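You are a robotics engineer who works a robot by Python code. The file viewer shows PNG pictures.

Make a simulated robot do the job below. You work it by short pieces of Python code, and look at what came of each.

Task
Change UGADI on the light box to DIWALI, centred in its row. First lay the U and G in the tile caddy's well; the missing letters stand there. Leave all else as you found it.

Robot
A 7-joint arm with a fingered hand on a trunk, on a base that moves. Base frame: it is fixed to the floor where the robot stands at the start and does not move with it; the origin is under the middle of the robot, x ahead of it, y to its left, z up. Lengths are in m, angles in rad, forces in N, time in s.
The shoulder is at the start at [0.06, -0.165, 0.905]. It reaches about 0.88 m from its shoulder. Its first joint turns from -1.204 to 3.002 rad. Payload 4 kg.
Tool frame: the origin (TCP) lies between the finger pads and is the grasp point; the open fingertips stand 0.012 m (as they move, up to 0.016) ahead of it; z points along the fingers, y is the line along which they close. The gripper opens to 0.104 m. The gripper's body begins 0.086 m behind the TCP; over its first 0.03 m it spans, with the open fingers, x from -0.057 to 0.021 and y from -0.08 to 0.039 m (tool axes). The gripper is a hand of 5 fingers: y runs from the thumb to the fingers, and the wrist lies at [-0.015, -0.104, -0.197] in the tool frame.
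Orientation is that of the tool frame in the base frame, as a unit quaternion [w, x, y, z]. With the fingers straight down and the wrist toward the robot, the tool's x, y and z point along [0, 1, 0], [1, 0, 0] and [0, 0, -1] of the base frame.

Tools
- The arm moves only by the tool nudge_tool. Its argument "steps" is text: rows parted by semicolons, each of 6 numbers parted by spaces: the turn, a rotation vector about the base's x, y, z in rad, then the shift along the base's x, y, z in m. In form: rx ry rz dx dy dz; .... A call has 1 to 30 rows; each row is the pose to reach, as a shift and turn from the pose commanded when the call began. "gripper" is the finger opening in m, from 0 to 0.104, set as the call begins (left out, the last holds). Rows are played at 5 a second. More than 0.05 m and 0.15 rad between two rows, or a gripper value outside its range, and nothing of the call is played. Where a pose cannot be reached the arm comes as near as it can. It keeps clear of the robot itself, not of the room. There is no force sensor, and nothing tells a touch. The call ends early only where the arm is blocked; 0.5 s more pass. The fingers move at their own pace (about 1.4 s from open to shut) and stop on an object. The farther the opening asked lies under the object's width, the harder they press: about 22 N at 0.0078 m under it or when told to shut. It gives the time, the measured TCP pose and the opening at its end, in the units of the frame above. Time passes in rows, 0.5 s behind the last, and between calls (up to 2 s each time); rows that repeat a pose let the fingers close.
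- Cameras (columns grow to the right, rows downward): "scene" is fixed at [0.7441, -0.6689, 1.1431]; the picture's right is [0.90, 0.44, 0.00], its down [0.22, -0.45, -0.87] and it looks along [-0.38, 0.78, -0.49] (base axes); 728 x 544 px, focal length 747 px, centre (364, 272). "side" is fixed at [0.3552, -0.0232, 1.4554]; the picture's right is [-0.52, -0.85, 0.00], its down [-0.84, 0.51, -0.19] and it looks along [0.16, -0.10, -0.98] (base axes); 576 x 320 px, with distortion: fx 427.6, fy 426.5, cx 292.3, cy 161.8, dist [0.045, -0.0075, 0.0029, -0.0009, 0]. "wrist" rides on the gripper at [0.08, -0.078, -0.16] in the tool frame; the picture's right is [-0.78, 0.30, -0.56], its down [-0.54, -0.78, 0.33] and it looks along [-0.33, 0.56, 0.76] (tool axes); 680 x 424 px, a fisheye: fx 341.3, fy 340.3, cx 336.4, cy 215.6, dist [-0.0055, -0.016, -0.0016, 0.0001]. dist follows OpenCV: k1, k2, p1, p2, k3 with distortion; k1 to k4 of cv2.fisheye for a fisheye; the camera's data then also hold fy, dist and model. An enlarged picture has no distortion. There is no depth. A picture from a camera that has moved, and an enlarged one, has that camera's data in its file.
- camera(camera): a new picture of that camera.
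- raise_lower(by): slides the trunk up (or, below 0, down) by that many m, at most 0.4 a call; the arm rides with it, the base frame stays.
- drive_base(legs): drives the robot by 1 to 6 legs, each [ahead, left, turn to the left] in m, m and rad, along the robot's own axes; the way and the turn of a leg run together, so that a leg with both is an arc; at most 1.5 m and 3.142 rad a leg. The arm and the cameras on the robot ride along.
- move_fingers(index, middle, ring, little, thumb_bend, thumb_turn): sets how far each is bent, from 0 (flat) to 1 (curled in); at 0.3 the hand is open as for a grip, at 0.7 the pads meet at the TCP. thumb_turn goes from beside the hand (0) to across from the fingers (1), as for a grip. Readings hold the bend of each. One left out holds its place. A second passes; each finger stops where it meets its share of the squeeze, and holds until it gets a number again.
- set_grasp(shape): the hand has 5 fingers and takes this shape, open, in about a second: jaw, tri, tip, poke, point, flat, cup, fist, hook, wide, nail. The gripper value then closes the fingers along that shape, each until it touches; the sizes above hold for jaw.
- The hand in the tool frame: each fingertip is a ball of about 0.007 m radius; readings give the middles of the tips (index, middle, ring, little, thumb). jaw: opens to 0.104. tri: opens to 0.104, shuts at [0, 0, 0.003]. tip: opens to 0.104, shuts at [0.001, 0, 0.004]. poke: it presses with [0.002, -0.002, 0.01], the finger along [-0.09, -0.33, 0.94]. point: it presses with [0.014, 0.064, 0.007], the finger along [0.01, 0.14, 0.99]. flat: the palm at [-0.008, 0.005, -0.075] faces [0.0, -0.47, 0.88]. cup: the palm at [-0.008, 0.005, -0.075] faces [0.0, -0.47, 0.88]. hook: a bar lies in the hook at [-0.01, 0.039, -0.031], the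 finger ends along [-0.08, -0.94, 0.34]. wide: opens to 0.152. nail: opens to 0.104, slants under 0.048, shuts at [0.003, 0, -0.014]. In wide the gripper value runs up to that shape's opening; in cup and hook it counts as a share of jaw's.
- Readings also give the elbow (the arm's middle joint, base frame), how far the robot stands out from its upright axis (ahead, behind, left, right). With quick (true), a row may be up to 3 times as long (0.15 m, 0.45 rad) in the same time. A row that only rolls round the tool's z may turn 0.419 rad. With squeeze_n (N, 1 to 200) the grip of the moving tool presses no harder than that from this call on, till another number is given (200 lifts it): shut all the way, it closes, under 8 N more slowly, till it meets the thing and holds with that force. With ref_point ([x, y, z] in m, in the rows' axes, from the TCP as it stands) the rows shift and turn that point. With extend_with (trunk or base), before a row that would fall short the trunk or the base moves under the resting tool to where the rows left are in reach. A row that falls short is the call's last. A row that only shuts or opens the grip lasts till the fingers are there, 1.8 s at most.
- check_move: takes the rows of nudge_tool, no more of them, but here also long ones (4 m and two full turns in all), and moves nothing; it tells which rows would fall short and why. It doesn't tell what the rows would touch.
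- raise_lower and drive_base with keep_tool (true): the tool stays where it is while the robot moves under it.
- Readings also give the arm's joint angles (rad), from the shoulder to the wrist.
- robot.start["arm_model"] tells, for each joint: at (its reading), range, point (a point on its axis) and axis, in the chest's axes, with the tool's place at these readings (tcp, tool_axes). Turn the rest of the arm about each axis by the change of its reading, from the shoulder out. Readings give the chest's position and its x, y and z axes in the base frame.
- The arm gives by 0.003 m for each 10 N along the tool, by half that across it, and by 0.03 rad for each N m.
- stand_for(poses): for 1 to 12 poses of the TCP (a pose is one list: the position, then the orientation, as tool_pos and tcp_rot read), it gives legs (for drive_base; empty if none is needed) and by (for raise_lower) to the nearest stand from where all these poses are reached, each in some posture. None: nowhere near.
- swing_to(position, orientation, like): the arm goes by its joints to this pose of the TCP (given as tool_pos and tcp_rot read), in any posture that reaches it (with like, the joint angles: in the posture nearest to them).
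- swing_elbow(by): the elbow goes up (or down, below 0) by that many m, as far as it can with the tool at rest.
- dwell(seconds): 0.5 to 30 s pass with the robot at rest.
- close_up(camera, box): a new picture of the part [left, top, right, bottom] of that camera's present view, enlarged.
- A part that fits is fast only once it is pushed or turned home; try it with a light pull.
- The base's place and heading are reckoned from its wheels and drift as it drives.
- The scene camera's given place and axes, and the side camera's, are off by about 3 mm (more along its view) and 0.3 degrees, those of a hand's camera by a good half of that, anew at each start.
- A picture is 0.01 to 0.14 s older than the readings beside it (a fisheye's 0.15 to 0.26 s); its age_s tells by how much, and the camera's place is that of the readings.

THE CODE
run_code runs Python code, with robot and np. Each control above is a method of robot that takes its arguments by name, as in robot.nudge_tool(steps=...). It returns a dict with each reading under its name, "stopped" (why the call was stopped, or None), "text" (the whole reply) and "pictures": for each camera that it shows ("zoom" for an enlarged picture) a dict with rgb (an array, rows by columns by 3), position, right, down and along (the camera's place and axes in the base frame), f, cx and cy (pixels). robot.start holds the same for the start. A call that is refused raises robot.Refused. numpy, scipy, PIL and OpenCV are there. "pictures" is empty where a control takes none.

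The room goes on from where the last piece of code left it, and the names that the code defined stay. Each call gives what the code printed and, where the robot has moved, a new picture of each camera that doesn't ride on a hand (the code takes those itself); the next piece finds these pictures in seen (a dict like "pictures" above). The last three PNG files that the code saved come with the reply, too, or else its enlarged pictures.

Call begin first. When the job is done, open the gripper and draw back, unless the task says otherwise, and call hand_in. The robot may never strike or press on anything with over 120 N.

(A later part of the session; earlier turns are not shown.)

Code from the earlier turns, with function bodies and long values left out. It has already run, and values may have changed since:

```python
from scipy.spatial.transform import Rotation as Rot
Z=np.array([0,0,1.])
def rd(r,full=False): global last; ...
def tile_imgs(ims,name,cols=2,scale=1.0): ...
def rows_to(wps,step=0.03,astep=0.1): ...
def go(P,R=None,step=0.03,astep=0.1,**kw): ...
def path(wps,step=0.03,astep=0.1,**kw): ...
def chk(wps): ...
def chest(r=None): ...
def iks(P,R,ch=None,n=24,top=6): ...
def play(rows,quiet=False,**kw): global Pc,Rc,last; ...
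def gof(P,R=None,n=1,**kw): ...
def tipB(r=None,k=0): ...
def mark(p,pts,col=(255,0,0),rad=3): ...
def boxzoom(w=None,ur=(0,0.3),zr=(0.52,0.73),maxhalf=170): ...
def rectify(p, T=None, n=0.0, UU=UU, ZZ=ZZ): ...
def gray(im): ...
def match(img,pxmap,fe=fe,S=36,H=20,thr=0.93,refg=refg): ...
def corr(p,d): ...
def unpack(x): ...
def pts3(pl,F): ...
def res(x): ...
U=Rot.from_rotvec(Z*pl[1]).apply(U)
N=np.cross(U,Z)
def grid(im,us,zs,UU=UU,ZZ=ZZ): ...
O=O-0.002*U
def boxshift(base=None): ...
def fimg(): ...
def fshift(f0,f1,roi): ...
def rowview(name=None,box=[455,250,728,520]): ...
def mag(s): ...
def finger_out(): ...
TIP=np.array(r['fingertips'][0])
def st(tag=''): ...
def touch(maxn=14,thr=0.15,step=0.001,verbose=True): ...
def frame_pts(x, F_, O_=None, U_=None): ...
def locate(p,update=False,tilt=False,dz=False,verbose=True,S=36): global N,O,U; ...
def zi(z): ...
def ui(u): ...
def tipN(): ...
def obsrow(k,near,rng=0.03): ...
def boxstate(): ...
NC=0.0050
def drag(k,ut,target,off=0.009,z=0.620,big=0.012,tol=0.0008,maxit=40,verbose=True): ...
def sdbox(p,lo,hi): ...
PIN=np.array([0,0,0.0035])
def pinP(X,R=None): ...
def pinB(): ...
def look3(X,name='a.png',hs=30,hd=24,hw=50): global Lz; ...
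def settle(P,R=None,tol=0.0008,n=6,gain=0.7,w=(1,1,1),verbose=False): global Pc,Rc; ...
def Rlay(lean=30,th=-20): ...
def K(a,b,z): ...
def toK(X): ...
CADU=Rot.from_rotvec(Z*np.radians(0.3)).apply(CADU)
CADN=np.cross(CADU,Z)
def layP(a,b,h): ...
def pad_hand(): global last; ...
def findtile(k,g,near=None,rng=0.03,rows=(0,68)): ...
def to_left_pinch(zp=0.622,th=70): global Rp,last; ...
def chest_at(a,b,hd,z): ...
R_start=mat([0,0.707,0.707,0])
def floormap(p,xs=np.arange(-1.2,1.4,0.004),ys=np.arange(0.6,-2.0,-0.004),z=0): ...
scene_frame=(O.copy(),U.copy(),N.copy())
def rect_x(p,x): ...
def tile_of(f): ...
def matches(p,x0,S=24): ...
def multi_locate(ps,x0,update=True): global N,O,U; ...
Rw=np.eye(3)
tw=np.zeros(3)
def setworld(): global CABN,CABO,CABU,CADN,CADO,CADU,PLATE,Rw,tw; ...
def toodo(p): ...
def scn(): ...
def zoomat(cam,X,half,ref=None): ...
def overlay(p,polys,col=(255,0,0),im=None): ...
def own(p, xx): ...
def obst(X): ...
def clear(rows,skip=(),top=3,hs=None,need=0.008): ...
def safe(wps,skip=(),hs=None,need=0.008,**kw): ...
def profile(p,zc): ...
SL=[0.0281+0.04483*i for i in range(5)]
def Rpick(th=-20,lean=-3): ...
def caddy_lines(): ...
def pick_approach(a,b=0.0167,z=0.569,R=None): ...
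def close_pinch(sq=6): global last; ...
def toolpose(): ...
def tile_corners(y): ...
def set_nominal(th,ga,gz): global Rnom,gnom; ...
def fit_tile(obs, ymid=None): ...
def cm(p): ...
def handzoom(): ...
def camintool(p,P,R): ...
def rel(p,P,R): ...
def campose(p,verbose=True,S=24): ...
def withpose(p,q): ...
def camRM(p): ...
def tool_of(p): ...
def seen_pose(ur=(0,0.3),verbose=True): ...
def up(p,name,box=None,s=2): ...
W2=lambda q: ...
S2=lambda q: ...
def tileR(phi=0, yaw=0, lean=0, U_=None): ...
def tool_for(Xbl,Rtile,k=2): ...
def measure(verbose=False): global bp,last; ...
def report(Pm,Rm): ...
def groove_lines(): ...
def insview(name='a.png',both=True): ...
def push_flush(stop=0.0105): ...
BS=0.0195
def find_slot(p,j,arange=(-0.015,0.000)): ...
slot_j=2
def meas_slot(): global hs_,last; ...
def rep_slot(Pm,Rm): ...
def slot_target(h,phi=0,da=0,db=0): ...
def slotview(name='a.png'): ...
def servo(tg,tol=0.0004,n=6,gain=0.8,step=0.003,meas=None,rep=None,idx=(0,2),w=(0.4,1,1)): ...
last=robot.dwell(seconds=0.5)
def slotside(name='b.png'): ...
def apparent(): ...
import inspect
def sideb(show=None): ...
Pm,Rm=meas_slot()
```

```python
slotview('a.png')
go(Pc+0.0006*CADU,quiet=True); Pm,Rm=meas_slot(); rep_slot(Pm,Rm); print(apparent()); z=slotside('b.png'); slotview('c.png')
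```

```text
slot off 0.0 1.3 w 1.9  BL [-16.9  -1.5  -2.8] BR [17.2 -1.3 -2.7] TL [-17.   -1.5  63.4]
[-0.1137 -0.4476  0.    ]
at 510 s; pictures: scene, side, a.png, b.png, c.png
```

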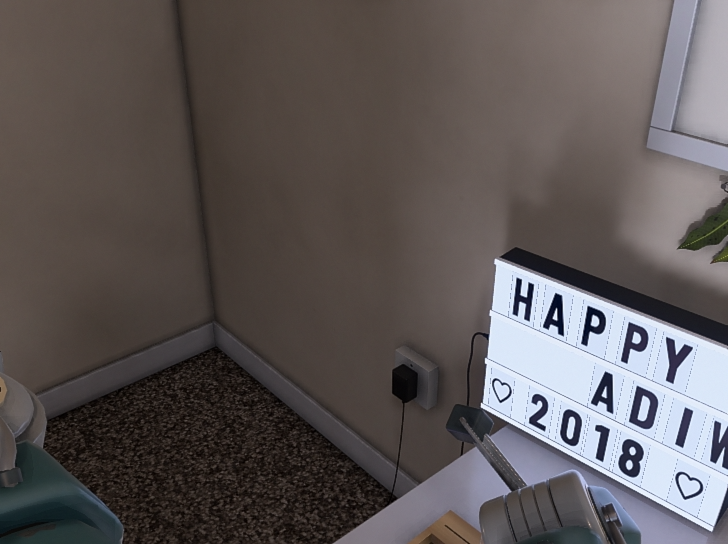

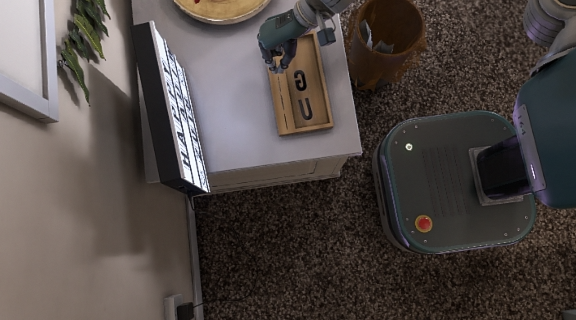

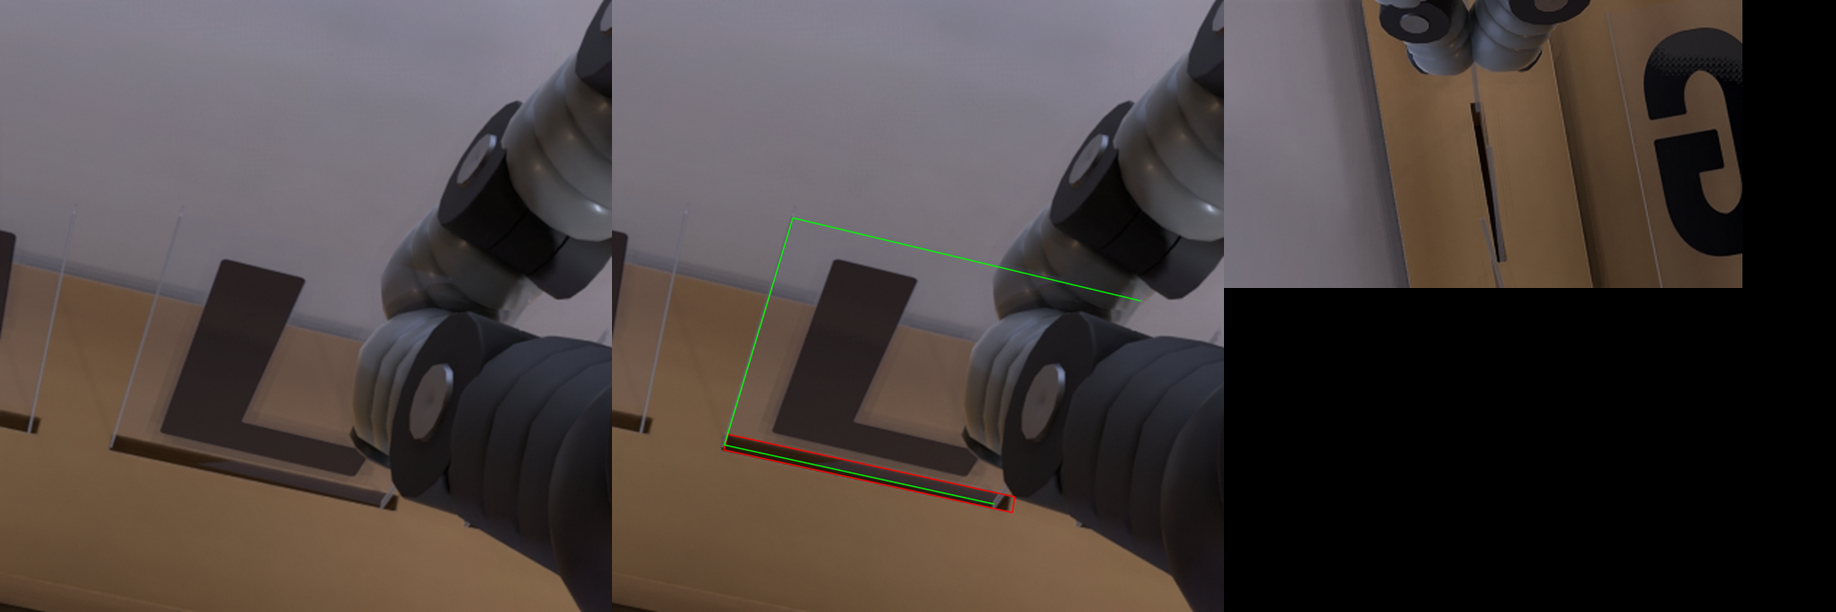

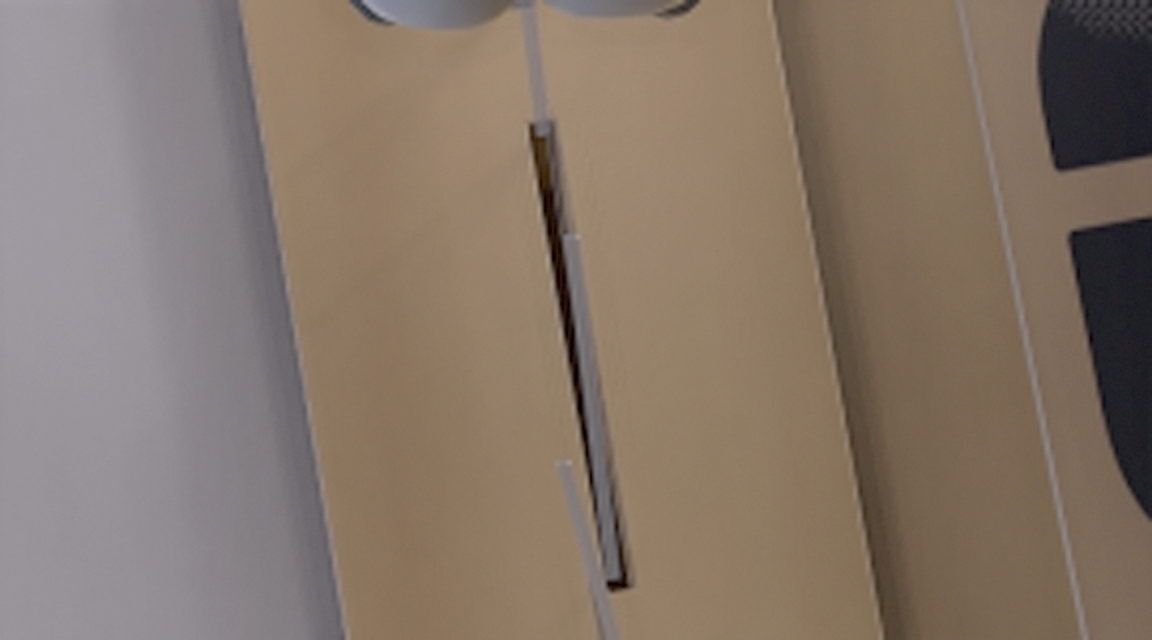

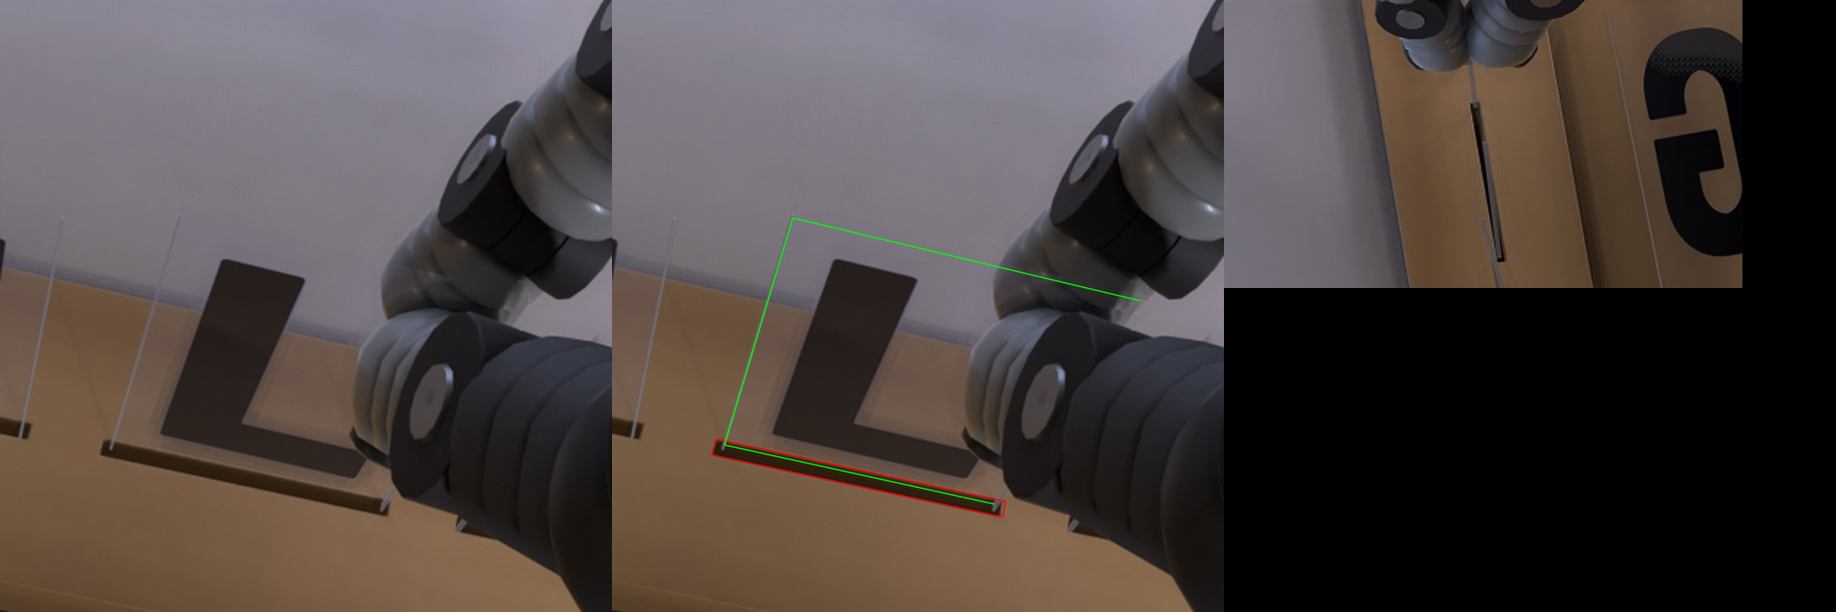

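```python
go(Pc-0.003*Z,step=0.001,quiet=True); Pm,Rm=meas_slot(); rep_slot(Pm,Rm); print(apparent()); z=slotside('b.png'); slotview('c.png')
```

```text
slot off -0.2 -0.5 w 1.9  BL [-17.3  -1.5  -5.1] BR [16.8 -1.4 -4.9] TL [-17.5  -1.5  61.1]
[-0.7299  0.2093  0.    ]
at 512 s; pictures: scene, side, b.png, c.png
```

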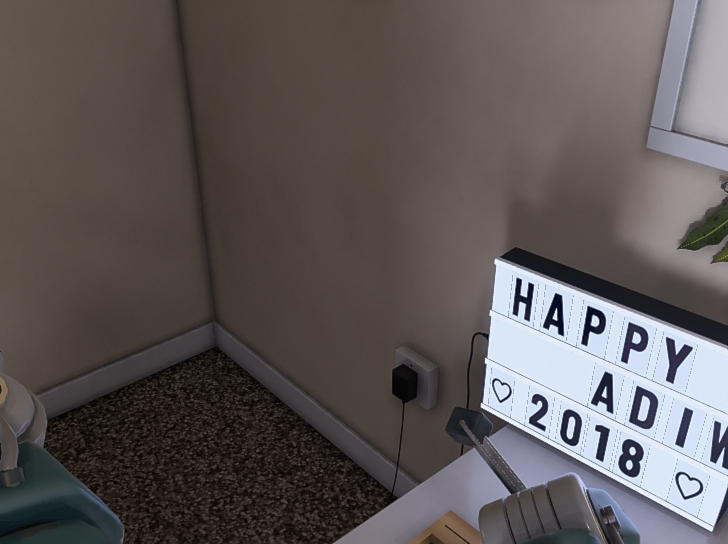

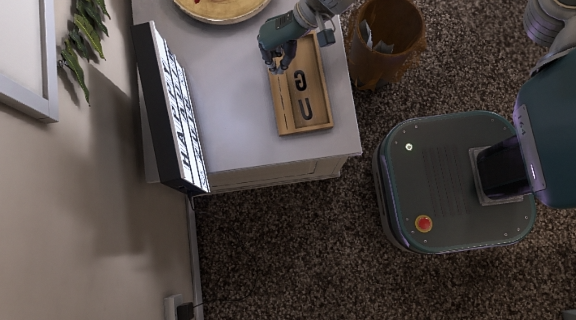

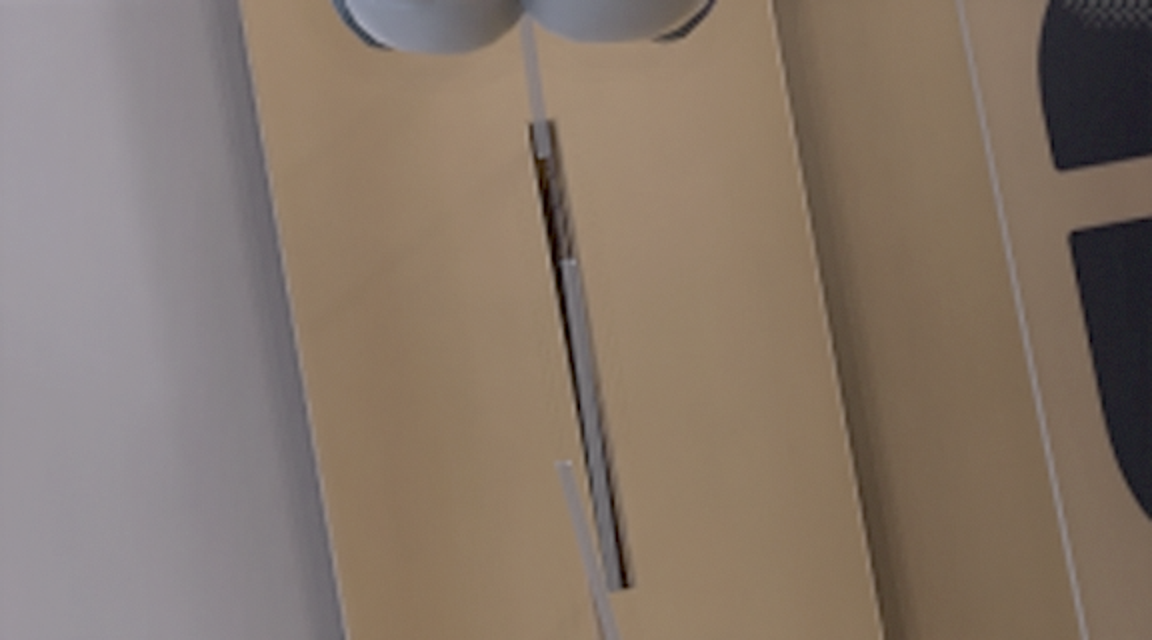

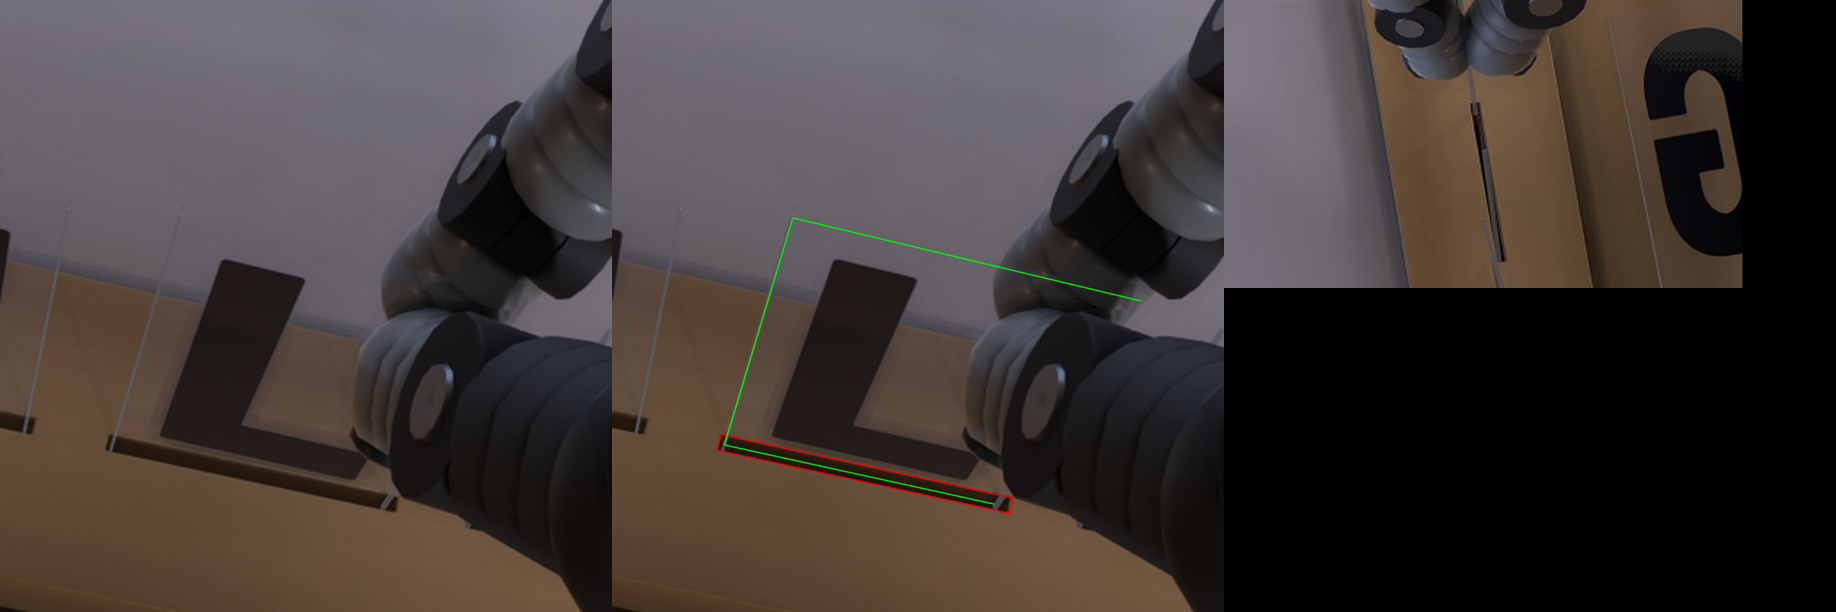

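```python
go(Pc-0.008*Z+0.0006*CADN+0.0004*CADU,step=0.002,quiet=True); Pm,Rm=meas_slot(); rep_slot(Pm,Rm); z=slotside('b.png'); slotview('c.png')
```

```text
slot off -1.0 -0.1 w 1.6  BL [-17.3  -0.2 -12.2] BR [ 16.8   0.  -12.1] TL [-17.5  -0.1  54. ]
at 513 s; pictures: scene, side, b.png, c.png
```

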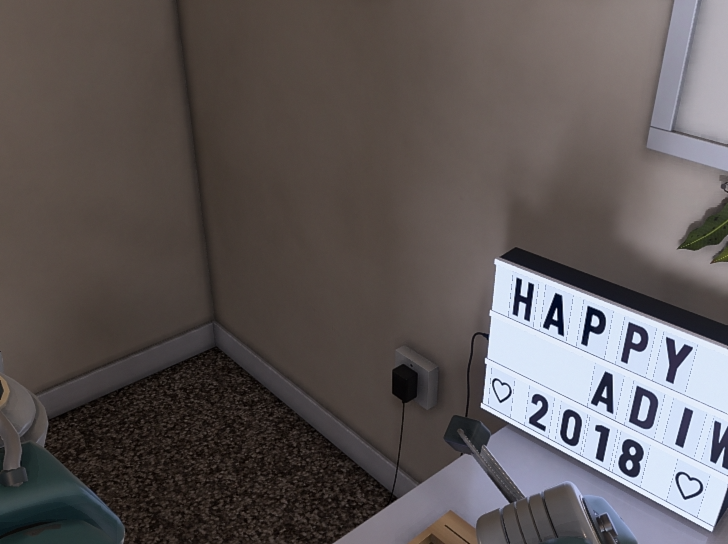

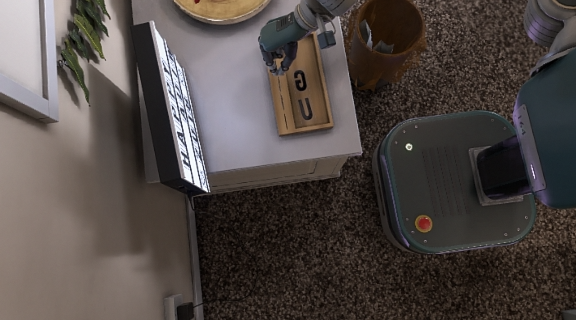

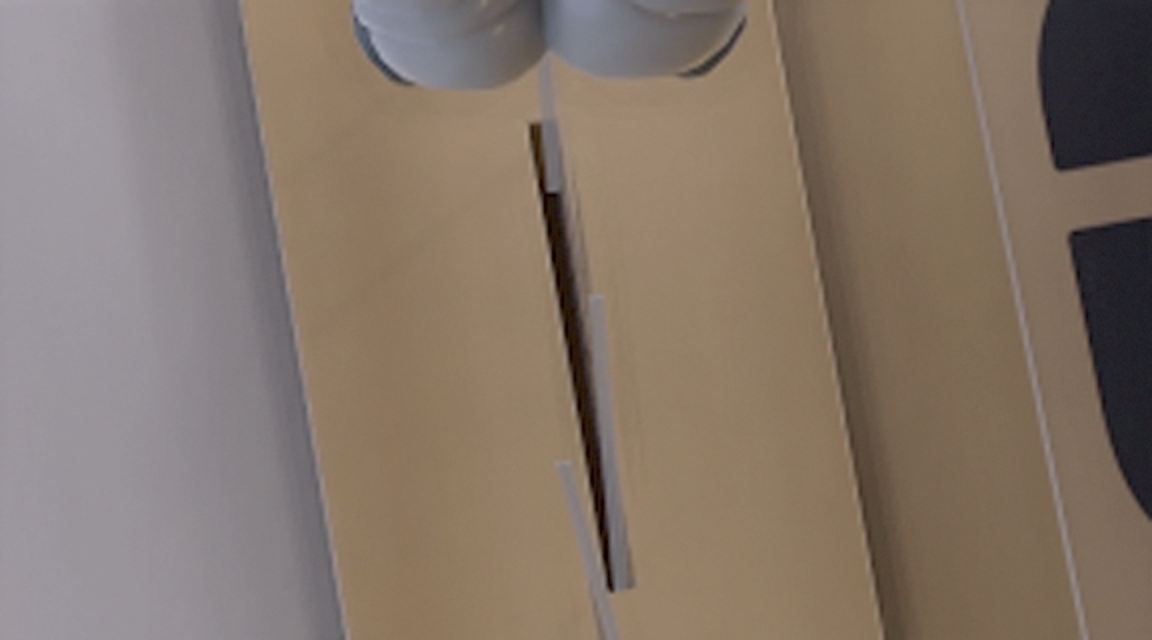

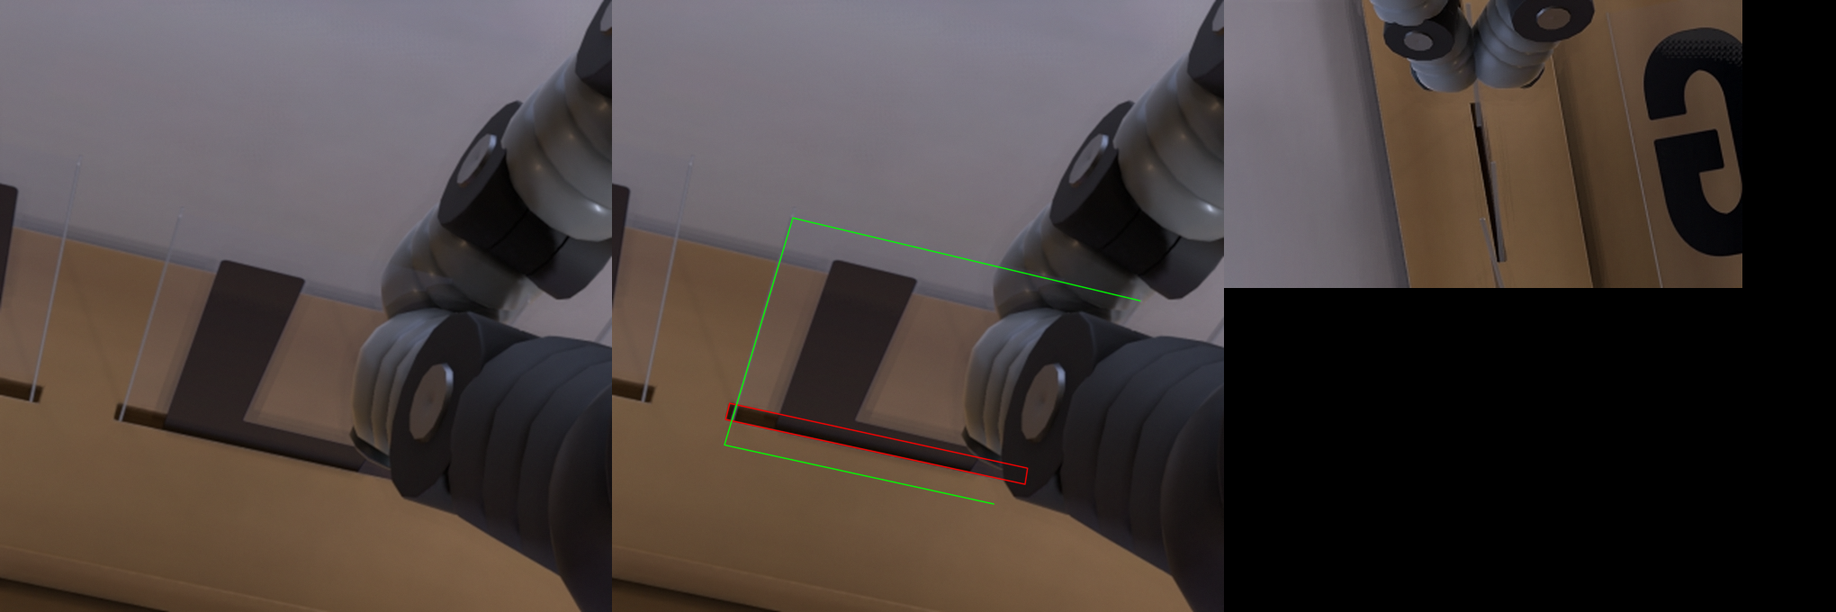

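```python
go(Pc-0.0016*CADN-0.0005*Z,quiet=True)
robot.nudge_tool(steps='0 0 0 0 0 0;0 0 0 0 0 0',gripper=0.012,squeeze_n=6); last=robot.dwell(seconds=2.0); print(last['fingertips'][0],last['fingertips'][4],last['finger_gap'])
h=handzoom()
go(Pc+0.03*Z,step=0.008,quiet=True); go(Pc+0.04*Z,quiet=True); TS=[]
h2=handzoom(); tile_imgs([h['rgb'],h2['rgb'],zoomat('side',K(SL[2],BS,0.55),50)['rgb']],'a.png',3,0.9)
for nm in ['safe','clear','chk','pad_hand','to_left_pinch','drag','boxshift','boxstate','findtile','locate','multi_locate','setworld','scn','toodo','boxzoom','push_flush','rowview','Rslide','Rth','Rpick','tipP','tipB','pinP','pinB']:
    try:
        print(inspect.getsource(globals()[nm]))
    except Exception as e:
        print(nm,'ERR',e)
```

```text
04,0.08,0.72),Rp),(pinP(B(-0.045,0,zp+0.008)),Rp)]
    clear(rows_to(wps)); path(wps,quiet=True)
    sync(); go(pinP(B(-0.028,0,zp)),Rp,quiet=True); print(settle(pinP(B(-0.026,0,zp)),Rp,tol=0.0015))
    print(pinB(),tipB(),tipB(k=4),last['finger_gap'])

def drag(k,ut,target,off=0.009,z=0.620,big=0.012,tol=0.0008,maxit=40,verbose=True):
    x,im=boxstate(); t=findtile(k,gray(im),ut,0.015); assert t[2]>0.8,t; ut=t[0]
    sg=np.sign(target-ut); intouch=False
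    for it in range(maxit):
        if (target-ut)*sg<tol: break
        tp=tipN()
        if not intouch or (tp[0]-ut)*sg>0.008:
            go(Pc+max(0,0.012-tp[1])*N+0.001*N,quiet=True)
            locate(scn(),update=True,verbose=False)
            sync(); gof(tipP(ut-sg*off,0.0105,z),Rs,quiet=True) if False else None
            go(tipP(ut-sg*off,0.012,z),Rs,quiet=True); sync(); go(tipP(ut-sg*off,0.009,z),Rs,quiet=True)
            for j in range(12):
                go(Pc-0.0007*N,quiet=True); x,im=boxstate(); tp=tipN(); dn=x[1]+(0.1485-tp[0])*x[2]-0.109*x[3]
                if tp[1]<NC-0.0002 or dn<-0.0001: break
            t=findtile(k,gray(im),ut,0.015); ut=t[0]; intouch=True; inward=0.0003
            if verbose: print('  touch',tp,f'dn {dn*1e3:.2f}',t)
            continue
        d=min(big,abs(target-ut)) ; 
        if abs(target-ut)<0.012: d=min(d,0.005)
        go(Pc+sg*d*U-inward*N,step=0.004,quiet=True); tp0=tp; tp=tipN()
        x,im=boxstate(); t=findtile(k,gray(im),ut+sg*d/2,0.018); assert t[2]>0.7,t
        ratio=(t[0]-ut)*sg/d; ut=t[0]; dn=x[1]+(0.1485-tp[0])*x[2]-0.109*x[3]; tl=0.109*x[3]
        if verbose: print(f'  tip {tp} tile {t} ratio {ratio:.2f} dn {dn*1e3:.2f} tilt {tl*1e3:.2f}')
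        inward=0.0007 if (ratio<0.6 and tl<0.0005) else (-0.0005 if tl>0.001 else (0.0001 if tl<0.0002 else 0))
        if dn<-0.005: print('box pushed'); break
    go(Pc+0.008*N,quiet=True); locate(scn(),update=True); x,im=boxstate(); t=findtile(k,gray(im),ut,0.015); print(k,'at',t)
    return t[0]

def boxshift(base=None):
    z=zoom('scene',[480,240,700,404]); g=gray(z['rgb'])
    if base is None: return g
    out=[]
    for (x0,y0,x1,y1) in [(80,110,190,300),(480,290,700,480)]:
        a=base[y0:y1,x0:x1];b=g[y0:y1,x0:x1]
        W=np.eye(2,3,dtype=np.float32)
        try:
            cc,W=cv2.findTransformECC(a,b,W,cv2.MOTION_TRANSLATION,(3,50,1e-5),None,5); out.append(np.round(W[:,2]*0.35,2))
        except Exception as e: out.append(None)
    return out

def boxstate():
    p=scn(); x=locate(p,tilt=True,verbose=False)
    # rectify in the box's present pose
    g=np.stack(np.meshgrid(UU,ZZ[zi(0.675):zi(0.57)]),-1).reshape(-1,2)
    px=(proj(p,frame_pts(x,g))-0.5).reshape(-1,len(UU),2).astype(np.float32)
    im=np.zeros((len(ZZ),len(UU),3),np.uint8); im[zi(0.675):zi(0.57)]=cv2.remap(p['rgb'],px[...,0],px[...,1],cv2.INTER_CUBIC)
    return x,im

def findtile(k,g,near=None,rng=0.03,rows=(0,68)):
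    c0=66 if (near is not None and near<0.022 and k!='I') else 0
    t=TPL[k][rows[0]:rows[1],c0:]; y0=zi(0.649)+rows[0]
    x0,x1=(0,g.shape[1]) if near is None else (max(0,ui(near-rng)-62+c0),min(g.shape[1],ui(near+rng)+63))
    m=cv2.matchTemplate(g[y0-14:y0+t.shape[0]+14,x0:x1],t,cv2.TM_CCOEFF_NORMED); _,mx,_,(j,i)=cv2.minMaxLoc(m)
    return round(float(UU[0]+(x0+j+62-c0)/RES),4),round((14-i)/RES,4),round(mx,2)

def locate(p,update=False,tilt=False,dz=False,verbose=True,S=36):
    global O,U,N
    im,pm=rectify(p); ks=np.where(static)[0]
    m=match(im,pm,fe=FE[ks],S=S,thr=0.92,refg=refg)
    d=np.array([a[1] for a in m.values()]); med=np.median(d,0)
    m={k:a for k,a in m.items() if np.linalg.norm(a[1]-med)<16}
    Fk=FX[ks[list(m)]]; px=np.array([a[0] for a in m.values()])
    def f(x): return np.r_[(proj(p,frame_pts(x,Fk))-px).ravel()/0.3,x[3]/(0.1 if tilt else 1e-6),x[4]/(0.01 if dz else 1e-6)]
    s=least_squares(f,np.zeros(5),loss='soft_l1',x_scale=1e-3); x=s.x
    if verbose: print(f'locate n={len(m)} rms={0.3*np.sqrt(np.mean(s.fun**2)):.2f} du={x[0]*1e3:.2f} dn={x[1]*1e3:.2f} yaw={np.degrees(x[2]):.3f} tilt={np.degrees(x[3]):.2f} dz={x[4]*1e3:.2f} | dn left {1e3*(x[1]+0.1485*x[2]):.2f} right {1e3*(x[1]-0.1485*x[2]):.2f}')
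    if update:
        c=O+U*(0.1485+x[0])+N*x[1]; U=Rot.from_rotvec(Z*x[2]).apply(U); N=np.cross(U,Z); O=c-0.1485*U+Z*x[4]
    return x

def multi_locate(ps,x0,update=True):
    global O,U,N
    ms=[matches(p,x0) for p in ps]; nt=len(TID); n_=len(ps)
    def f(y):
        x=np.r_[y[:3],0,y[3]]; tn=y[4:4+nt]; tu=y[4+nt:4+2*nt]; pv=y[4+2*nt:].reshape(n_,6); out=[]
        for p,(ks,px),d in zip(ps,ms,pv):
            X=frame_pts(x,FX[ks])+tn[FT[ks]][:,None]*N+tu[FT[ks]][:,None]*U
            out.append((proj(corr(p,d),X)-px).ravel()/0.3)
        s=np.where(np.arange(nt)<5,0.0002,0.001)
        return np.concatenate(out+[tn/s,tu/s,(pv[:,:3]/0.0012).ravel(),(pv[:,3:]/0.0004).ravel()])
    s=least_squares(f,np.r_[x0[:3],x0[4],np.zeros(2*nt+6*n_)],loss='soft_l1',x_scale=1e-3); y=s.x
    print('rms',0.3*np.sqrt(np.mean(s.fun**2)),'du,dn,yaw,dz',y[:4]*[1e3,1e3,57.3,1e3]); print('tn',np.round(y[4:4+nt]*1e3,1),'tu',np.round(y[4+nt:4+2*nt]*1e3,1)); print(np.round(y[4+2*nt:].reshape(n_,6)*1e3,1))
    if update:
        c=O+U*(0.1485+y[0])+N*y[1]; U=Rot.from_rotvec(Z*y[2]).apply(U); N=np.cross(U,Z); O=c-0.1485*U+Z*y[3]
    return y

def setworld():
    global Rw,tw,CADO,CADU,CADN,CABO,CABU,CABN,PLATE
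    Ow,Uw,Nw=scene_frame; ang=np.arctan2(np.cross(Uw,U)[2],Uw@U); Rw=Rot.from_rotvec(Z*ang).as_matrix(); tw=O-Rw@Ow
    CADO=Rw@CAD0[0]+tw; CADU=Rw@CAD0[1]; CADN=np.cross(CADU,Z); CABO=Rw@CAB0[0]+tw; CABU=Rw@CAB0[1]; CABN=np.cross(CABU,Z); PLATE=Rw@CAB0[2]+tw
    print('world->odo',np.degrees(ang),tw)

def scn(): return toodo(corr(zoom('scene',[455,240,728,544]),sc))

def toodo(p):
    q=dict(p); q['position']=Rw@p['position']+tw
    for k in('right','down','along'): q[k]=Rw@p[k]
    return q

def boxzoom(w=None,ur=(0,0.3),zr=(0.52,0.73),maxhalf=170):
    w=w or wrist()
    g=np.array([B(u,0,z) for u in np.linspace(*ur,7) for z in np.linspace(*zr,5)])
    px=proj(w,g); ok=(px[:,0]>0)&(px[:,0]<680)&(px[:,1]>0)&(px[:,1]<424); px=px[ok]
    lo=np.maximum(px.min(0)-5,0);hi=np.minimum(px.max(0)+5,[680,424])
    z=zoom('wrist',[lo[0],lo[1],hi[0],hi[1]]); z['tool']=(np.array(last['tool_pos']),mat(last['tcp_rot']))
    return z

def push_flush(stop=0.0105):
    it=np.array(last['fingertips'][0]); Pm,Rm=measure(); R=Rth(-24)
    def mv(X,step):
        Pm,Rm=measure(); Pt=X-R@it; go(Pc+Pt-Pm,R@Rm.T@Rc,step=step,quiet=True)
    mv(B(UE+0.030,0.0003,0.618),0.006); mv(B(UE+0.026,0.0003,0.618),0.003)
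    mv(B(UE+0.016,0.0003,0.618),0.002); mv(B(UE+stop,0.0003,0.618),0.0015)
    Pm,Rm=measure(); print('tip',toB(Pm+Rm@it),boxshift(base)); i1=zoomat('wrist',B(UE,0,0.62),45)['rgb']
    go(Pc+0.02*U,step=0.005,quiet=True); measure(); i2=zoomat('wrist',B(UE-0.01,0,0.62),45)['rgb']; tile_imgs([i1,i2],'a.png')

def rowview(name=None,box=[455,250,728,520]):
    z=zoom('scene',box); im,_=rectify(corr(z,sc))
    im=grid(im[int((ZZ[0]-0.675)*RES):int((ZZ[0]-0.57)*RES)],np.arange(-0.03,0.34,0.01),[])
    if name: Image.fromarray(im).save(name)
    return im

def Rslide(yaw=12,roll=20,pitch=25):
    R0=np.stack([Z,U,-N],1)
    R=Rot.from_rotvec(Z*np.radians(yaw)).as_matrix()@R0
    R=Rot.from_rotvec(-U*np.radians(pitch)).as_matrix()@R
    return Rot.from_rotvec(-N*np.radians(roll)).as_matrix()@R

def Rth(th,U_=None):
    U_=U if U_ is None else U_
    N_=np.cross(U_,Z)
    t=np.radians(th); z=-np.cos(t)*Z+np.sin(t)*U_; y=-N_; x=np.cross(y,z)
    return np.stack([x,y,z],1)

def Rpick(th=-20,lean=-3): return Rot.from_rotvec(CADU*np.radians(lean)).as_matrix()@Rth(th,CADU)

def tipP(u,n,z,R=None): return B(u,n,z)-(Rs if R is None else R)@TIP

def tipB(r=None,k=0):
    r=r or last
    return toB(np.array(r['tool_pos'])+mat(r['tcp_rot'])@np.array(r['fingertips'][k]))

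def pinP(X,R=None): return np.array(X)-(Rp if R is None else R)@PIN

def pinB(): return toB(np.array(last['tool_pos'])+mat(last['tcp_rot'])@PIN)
at 520 s; pictures: scene, side, a.png
```

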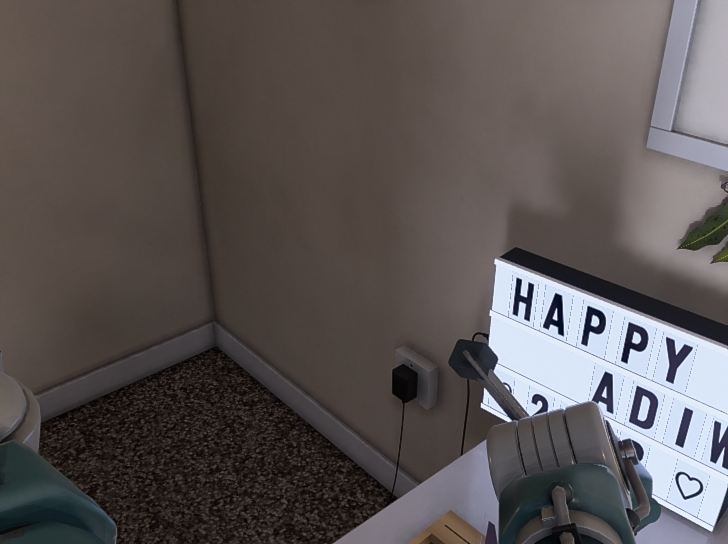

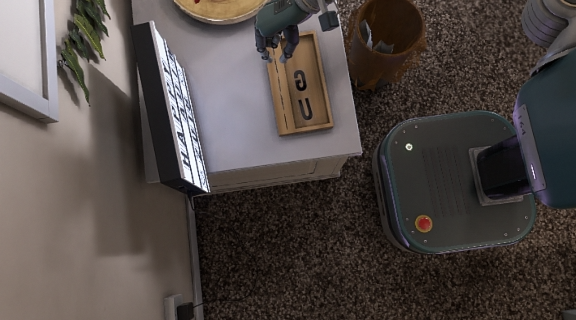

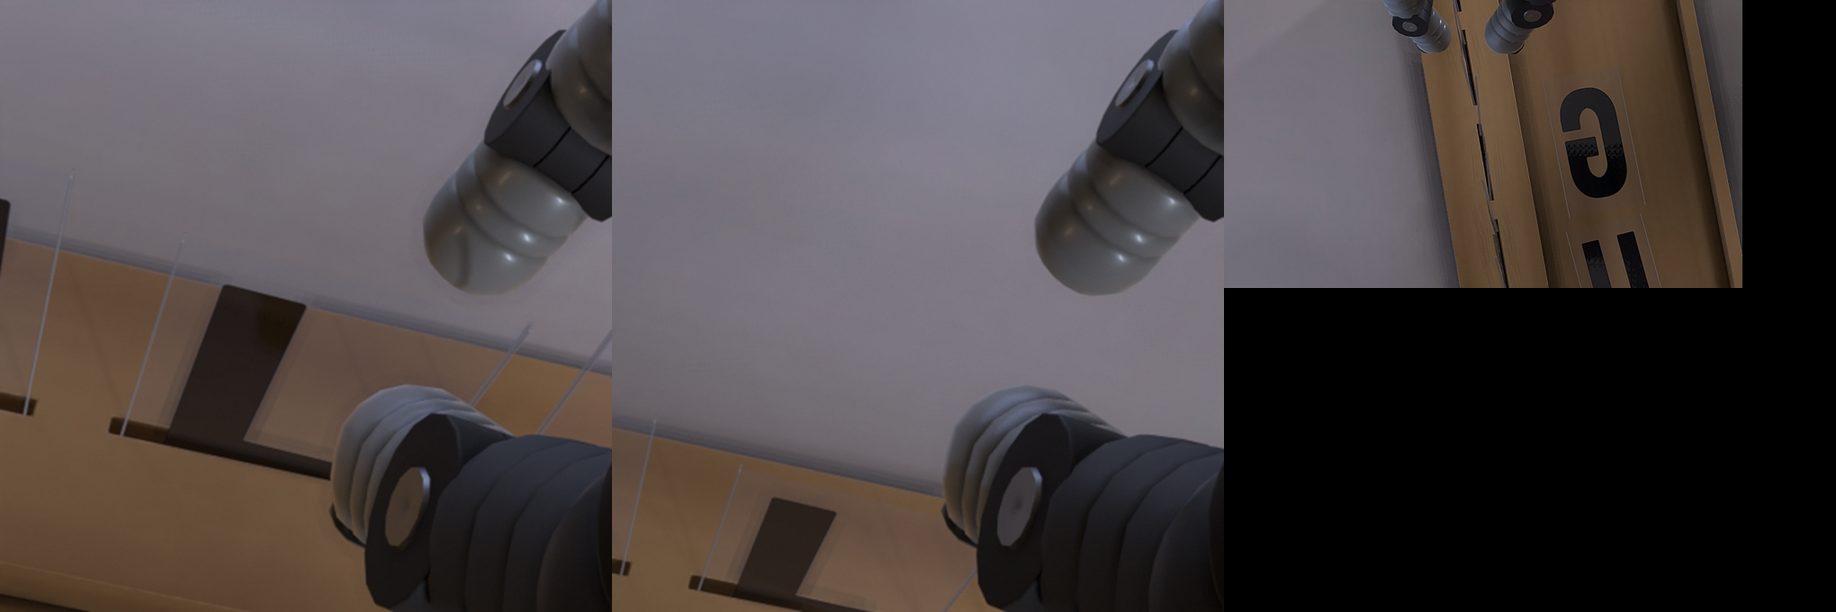

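```python
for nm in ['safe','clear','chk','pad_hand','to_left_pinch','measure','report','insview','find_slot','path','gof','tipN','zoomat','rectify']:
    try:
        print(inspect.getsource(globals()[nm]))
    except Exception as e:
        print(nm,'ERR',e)
rd(last,True); print(O,U,N,scene_frame,Rw,tw,NC,PIN,TIP)
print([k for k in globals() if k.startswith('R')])
```

```text
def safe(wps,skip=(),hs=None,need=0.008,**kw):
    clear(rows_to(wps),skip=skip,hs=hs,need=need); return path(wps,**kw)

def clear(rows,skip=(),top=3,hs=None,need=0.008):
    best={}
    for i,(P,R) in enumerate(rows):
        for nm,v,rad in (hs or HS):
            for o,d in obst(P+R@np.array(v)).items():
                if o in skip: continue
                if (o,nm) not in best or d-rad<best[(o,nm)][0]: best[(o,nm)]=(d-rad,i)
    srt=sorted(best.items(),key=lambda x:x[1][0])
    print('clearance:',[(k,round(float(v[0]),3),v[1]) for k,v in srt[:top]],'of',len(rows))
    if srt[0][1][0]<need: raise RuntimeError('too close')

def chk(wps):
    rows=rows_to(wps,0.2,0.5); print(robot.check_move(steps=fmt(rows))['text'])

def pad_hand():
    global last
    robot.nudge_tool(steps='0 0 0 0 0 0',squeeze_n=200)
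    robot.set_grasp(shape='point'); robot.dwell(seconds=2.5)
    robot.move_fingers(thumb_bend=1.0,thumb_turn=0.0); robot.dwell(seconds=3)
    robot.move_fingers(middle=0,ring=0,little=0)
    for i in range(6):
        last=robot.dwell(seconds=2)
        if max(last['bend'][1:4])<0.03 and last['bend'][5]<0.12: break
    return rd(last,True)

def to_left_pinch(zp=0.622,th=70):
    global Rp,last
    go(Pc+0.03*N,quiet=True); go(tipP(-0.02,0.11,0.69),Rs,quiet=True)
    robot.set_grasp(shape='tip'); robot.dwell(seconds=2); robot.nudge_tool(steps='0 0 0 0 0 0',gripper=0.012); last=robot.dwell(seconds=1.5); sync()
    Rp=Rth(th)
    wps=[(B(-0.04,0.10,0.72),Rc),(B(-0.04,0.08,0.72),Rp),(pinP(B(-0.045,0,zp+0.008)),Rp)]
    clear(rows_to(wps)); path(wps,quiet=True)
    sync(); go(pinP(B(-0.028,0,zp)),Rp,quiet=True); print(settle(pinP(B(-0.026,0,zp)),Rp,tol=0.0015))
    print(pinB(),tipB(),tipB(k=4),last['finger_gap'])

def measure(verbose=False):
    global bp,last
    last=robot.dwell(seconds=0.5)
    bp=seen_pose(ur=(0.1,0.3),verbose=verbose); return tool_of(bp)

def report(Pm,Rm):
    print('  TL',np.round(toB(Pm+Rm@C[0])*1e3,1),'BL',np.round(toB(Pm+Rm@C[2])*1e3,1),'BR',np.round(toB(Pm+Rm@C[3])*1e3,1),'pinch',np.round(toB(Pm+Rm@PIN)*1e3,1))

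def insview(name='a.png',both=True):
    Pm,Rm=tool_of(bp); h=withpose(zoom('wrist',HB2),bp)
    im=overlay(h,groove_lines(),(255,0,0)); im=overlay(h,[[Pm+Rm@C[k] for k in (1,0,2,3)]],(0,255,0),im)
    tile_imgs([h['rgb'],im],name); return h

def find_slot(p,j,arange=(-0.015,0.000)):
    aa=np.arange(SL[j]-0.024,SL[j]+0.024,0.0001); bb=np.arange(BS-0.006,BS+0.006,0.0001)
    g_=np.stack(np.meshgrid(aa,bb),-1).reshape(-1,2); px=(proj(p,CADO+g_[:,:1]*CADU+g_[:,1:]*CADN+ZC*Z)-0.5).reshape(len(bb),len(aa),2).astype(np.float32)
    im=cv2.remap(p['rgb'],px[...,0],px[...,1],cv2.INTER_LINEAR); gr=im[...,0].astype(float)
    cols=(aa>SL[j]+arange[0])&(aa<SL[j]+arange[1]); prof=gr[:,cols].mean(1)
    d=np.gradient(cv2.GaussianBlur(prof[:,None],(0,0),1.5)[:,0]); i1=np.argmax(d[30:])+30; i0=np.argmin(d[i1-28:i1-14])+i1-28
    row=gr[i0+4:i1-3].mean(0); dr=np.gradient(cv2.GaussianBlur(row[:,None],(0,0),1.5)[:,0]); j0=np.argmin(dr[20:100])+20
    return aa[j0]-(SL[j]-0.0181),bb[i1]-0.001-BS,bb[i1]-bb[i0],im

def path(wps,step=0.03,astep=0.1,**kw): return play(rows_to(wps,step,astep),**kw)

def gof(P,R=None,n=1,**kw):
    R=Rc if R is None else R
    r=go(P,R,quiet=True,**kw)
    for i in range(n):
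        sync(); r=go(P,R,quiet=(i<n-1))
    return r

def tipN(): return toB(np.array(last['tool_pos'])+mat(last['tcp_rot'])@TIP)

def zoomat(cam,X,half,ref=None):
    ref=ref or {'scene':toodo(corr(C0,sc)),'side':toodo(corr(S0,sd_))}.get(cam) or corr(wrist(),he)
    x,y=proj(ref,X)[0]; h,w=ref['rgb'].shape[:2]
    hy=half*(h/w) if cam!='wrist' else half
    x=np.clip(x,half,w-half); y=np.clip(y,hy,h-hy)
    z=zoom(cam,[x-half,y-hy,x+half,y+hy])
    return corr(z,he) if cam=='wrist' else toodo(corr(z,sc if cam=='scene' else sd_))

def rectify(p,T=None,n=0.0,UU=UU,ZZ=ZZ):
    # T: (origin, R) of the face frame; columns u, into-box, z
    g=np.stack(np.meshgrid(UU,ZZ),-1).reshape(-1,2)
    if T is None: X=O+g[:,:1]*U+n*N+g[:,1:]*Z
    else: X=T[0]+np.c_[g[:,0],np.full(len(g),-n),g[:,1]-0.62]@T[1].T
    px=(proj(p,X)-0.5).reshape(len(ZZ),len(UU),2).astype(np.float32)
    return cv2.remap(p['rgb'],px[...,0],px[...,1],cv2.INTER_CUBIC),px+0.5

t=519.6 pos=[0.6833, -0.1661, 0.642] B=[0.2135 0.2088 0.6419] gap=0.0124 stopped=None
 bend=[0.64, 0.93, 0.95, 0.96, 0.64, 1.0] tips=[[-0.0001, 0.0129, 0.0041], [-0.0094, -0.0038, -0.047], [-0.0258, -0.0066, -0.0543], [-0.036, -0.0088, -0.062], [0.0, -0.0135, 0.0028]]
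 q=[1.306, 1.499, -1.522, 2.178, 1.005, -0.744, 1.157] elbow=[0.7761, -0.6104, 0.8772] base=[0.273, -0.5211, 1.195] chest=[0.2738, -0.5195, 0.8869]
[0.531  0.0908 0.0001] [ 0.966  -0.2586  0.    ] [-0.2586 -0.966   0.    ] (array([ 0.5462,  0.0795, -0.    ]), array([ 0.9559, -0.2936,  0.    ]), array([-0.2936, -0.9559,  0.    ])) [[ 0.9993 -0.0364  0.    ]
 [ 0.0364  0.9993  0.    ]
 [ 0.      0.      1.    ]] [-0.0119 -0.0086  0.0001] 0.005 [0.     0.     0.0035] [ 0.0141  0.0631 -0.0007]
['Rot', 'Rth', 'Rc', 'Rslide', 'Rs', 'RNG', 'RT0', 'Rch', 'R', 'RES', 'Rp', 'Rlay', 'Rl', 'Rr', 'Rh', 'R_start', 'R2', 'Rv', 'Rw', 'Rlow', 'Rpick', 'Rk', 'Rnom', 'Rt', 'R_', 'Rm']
at 520 s; pictures: none, as the robot has not moved
```

```python
def Rz(a): return Rot.from_rotvec(Z*a).as_matrix()
def robot_pt(v):
    x,y,hd=last['robot x, y, heading']; return np.array([x,y,0])+Rz(hd)@np.array(v)
print(R_start, robot.start['joint angles'], robot.start['tool_pos'], robot.start['chest position'])
print({k:v for k,v in last.items() if 'stand' in k or 'out' in k})
hd=last['robot x, y, heading'][2]
wps=[(Pc+0.10*Z,Rc),(robot_pt([0.40,-0.30,0.82]),Rz(hd)@R_start)]
clear(rows_to(wps)); chk(wps)
```

```text
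[[ 0.  1.  0.]
 [ 1.  0.  0.]
 [ 0.  0. -1.]] [0.009, 1.311, 0.6, 2.26, 1.375, -1.663, 0.527] [0.3948, -0.3402, 0.822] [0.0015, -0.0037, 0.9049]
{"joints allow a turn about the tool's z of": [2.094, -0.349], 'stands out': [0.519, 0.24, 0.24, 0.574]}
clearance: [(('tiles', 'itip'), 0.073, 0), (('tiles', 'ttip'), 0.074, 0), (('tiles', 'rPIP'), 0.087, 0)] of 9
every row is in reach
fingertips at the last pose, as now bent (base frame): [[0.706, -0.246, 0.816], [0.708, -0.266, 0.867], [0.722, -0.274, 0.875], [0.731, -0.28, 0.882], [0.696, -0.271, 0.817]]
at 520 s; pictures: scene, side
```

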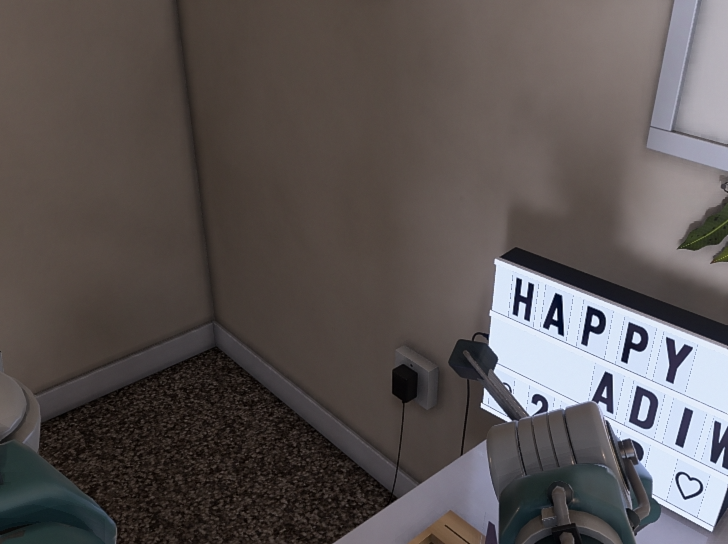

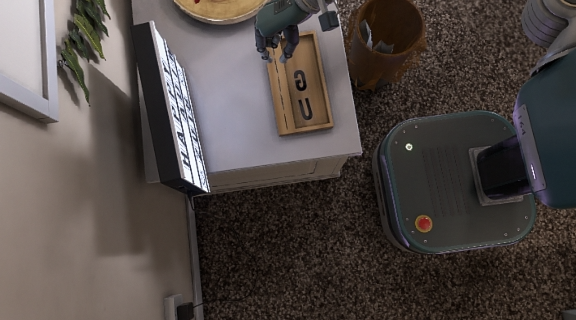

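```python
path(wps); rd(last,True)
locate(scn(),update=True)
def storeworld():
    global scene_frame
    scene_frame=(Rw.T@(O-tw),Rw.T@U,Rw.T@N); print(scene_frame)
storeworld()
r=robot.drive_base(legs=[[0.005,0.225,0]]); rd(r,True)
```

```text
t=522.0 B=[0.2566 0.2936 0.8181] err(mm u,n,z)=[ 4.  -1.  -1.8] aerr=0.004 gap=0.0124
t=522.0 pos=[0.703, -0.2592, 0.8182] B=[0.2566 0.2936 0.8181] gap=0.0124 stopped=None
 bend=[0.64, 0.93, 0.95, 0.96, 0.64, 1.0] tips=[[-0.0001, 0.0129, 0.0041], [-0.0094, -0.0038, -0.047], [-0.0258, -0.0066, -0.0543], [-0.036, -0.0088, -0.062], [0.0, -0.0135, 0.0028]]
 q=[1.627, 1.595, -1.112, 2.281, 1.489, -1.468, 0.695] elbow=[0.7659, -0.6399, 0.8907] base=[0.273, -0.5211, 1.195] chest=[0.2729, -0.5201, 0.8815]
locate n=10 rms=0.08 du=-0.05 dn=0.22 yaw=-0.093 tilt=-0.00 dz=-0.00 | dn left -0.03 right 0.46
(array([ 0.5462,  0.0796, -0.    ]), array([ 0.9554, -0.2952,  0.    ]), array([-0.2952, -0.9554,  0.    ]))
t=524.0 pos=[0.4953, -0.17, 0.8181] B=[0.0334 0.2611 0.818 ] gap=0.0124 stopped=None
 bend=[0.64, 0.93, 0.95, 0.96, 0.64, 1.0] tips=[[-0.0001, 0.0129, 0.0041], [-0.0094, -0.0038, -0.047], [-0.0258, -0.0066, -0.0543], [-0.036, -0.0088, -0.062], [0.0, -0.0135, 0.0028]]
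 q=[1.627, 1.593, -1.112, 2.279, 1.487, -1.468, 0.696] elbow=[0.5631, -0.5545, 0.8917] base=[0.0631, -0.4306, 1.202] chest=[0.0655, -0.4334, 0.8819]
at 524 s; pictures: scene, side, 1156_zoom.png
```

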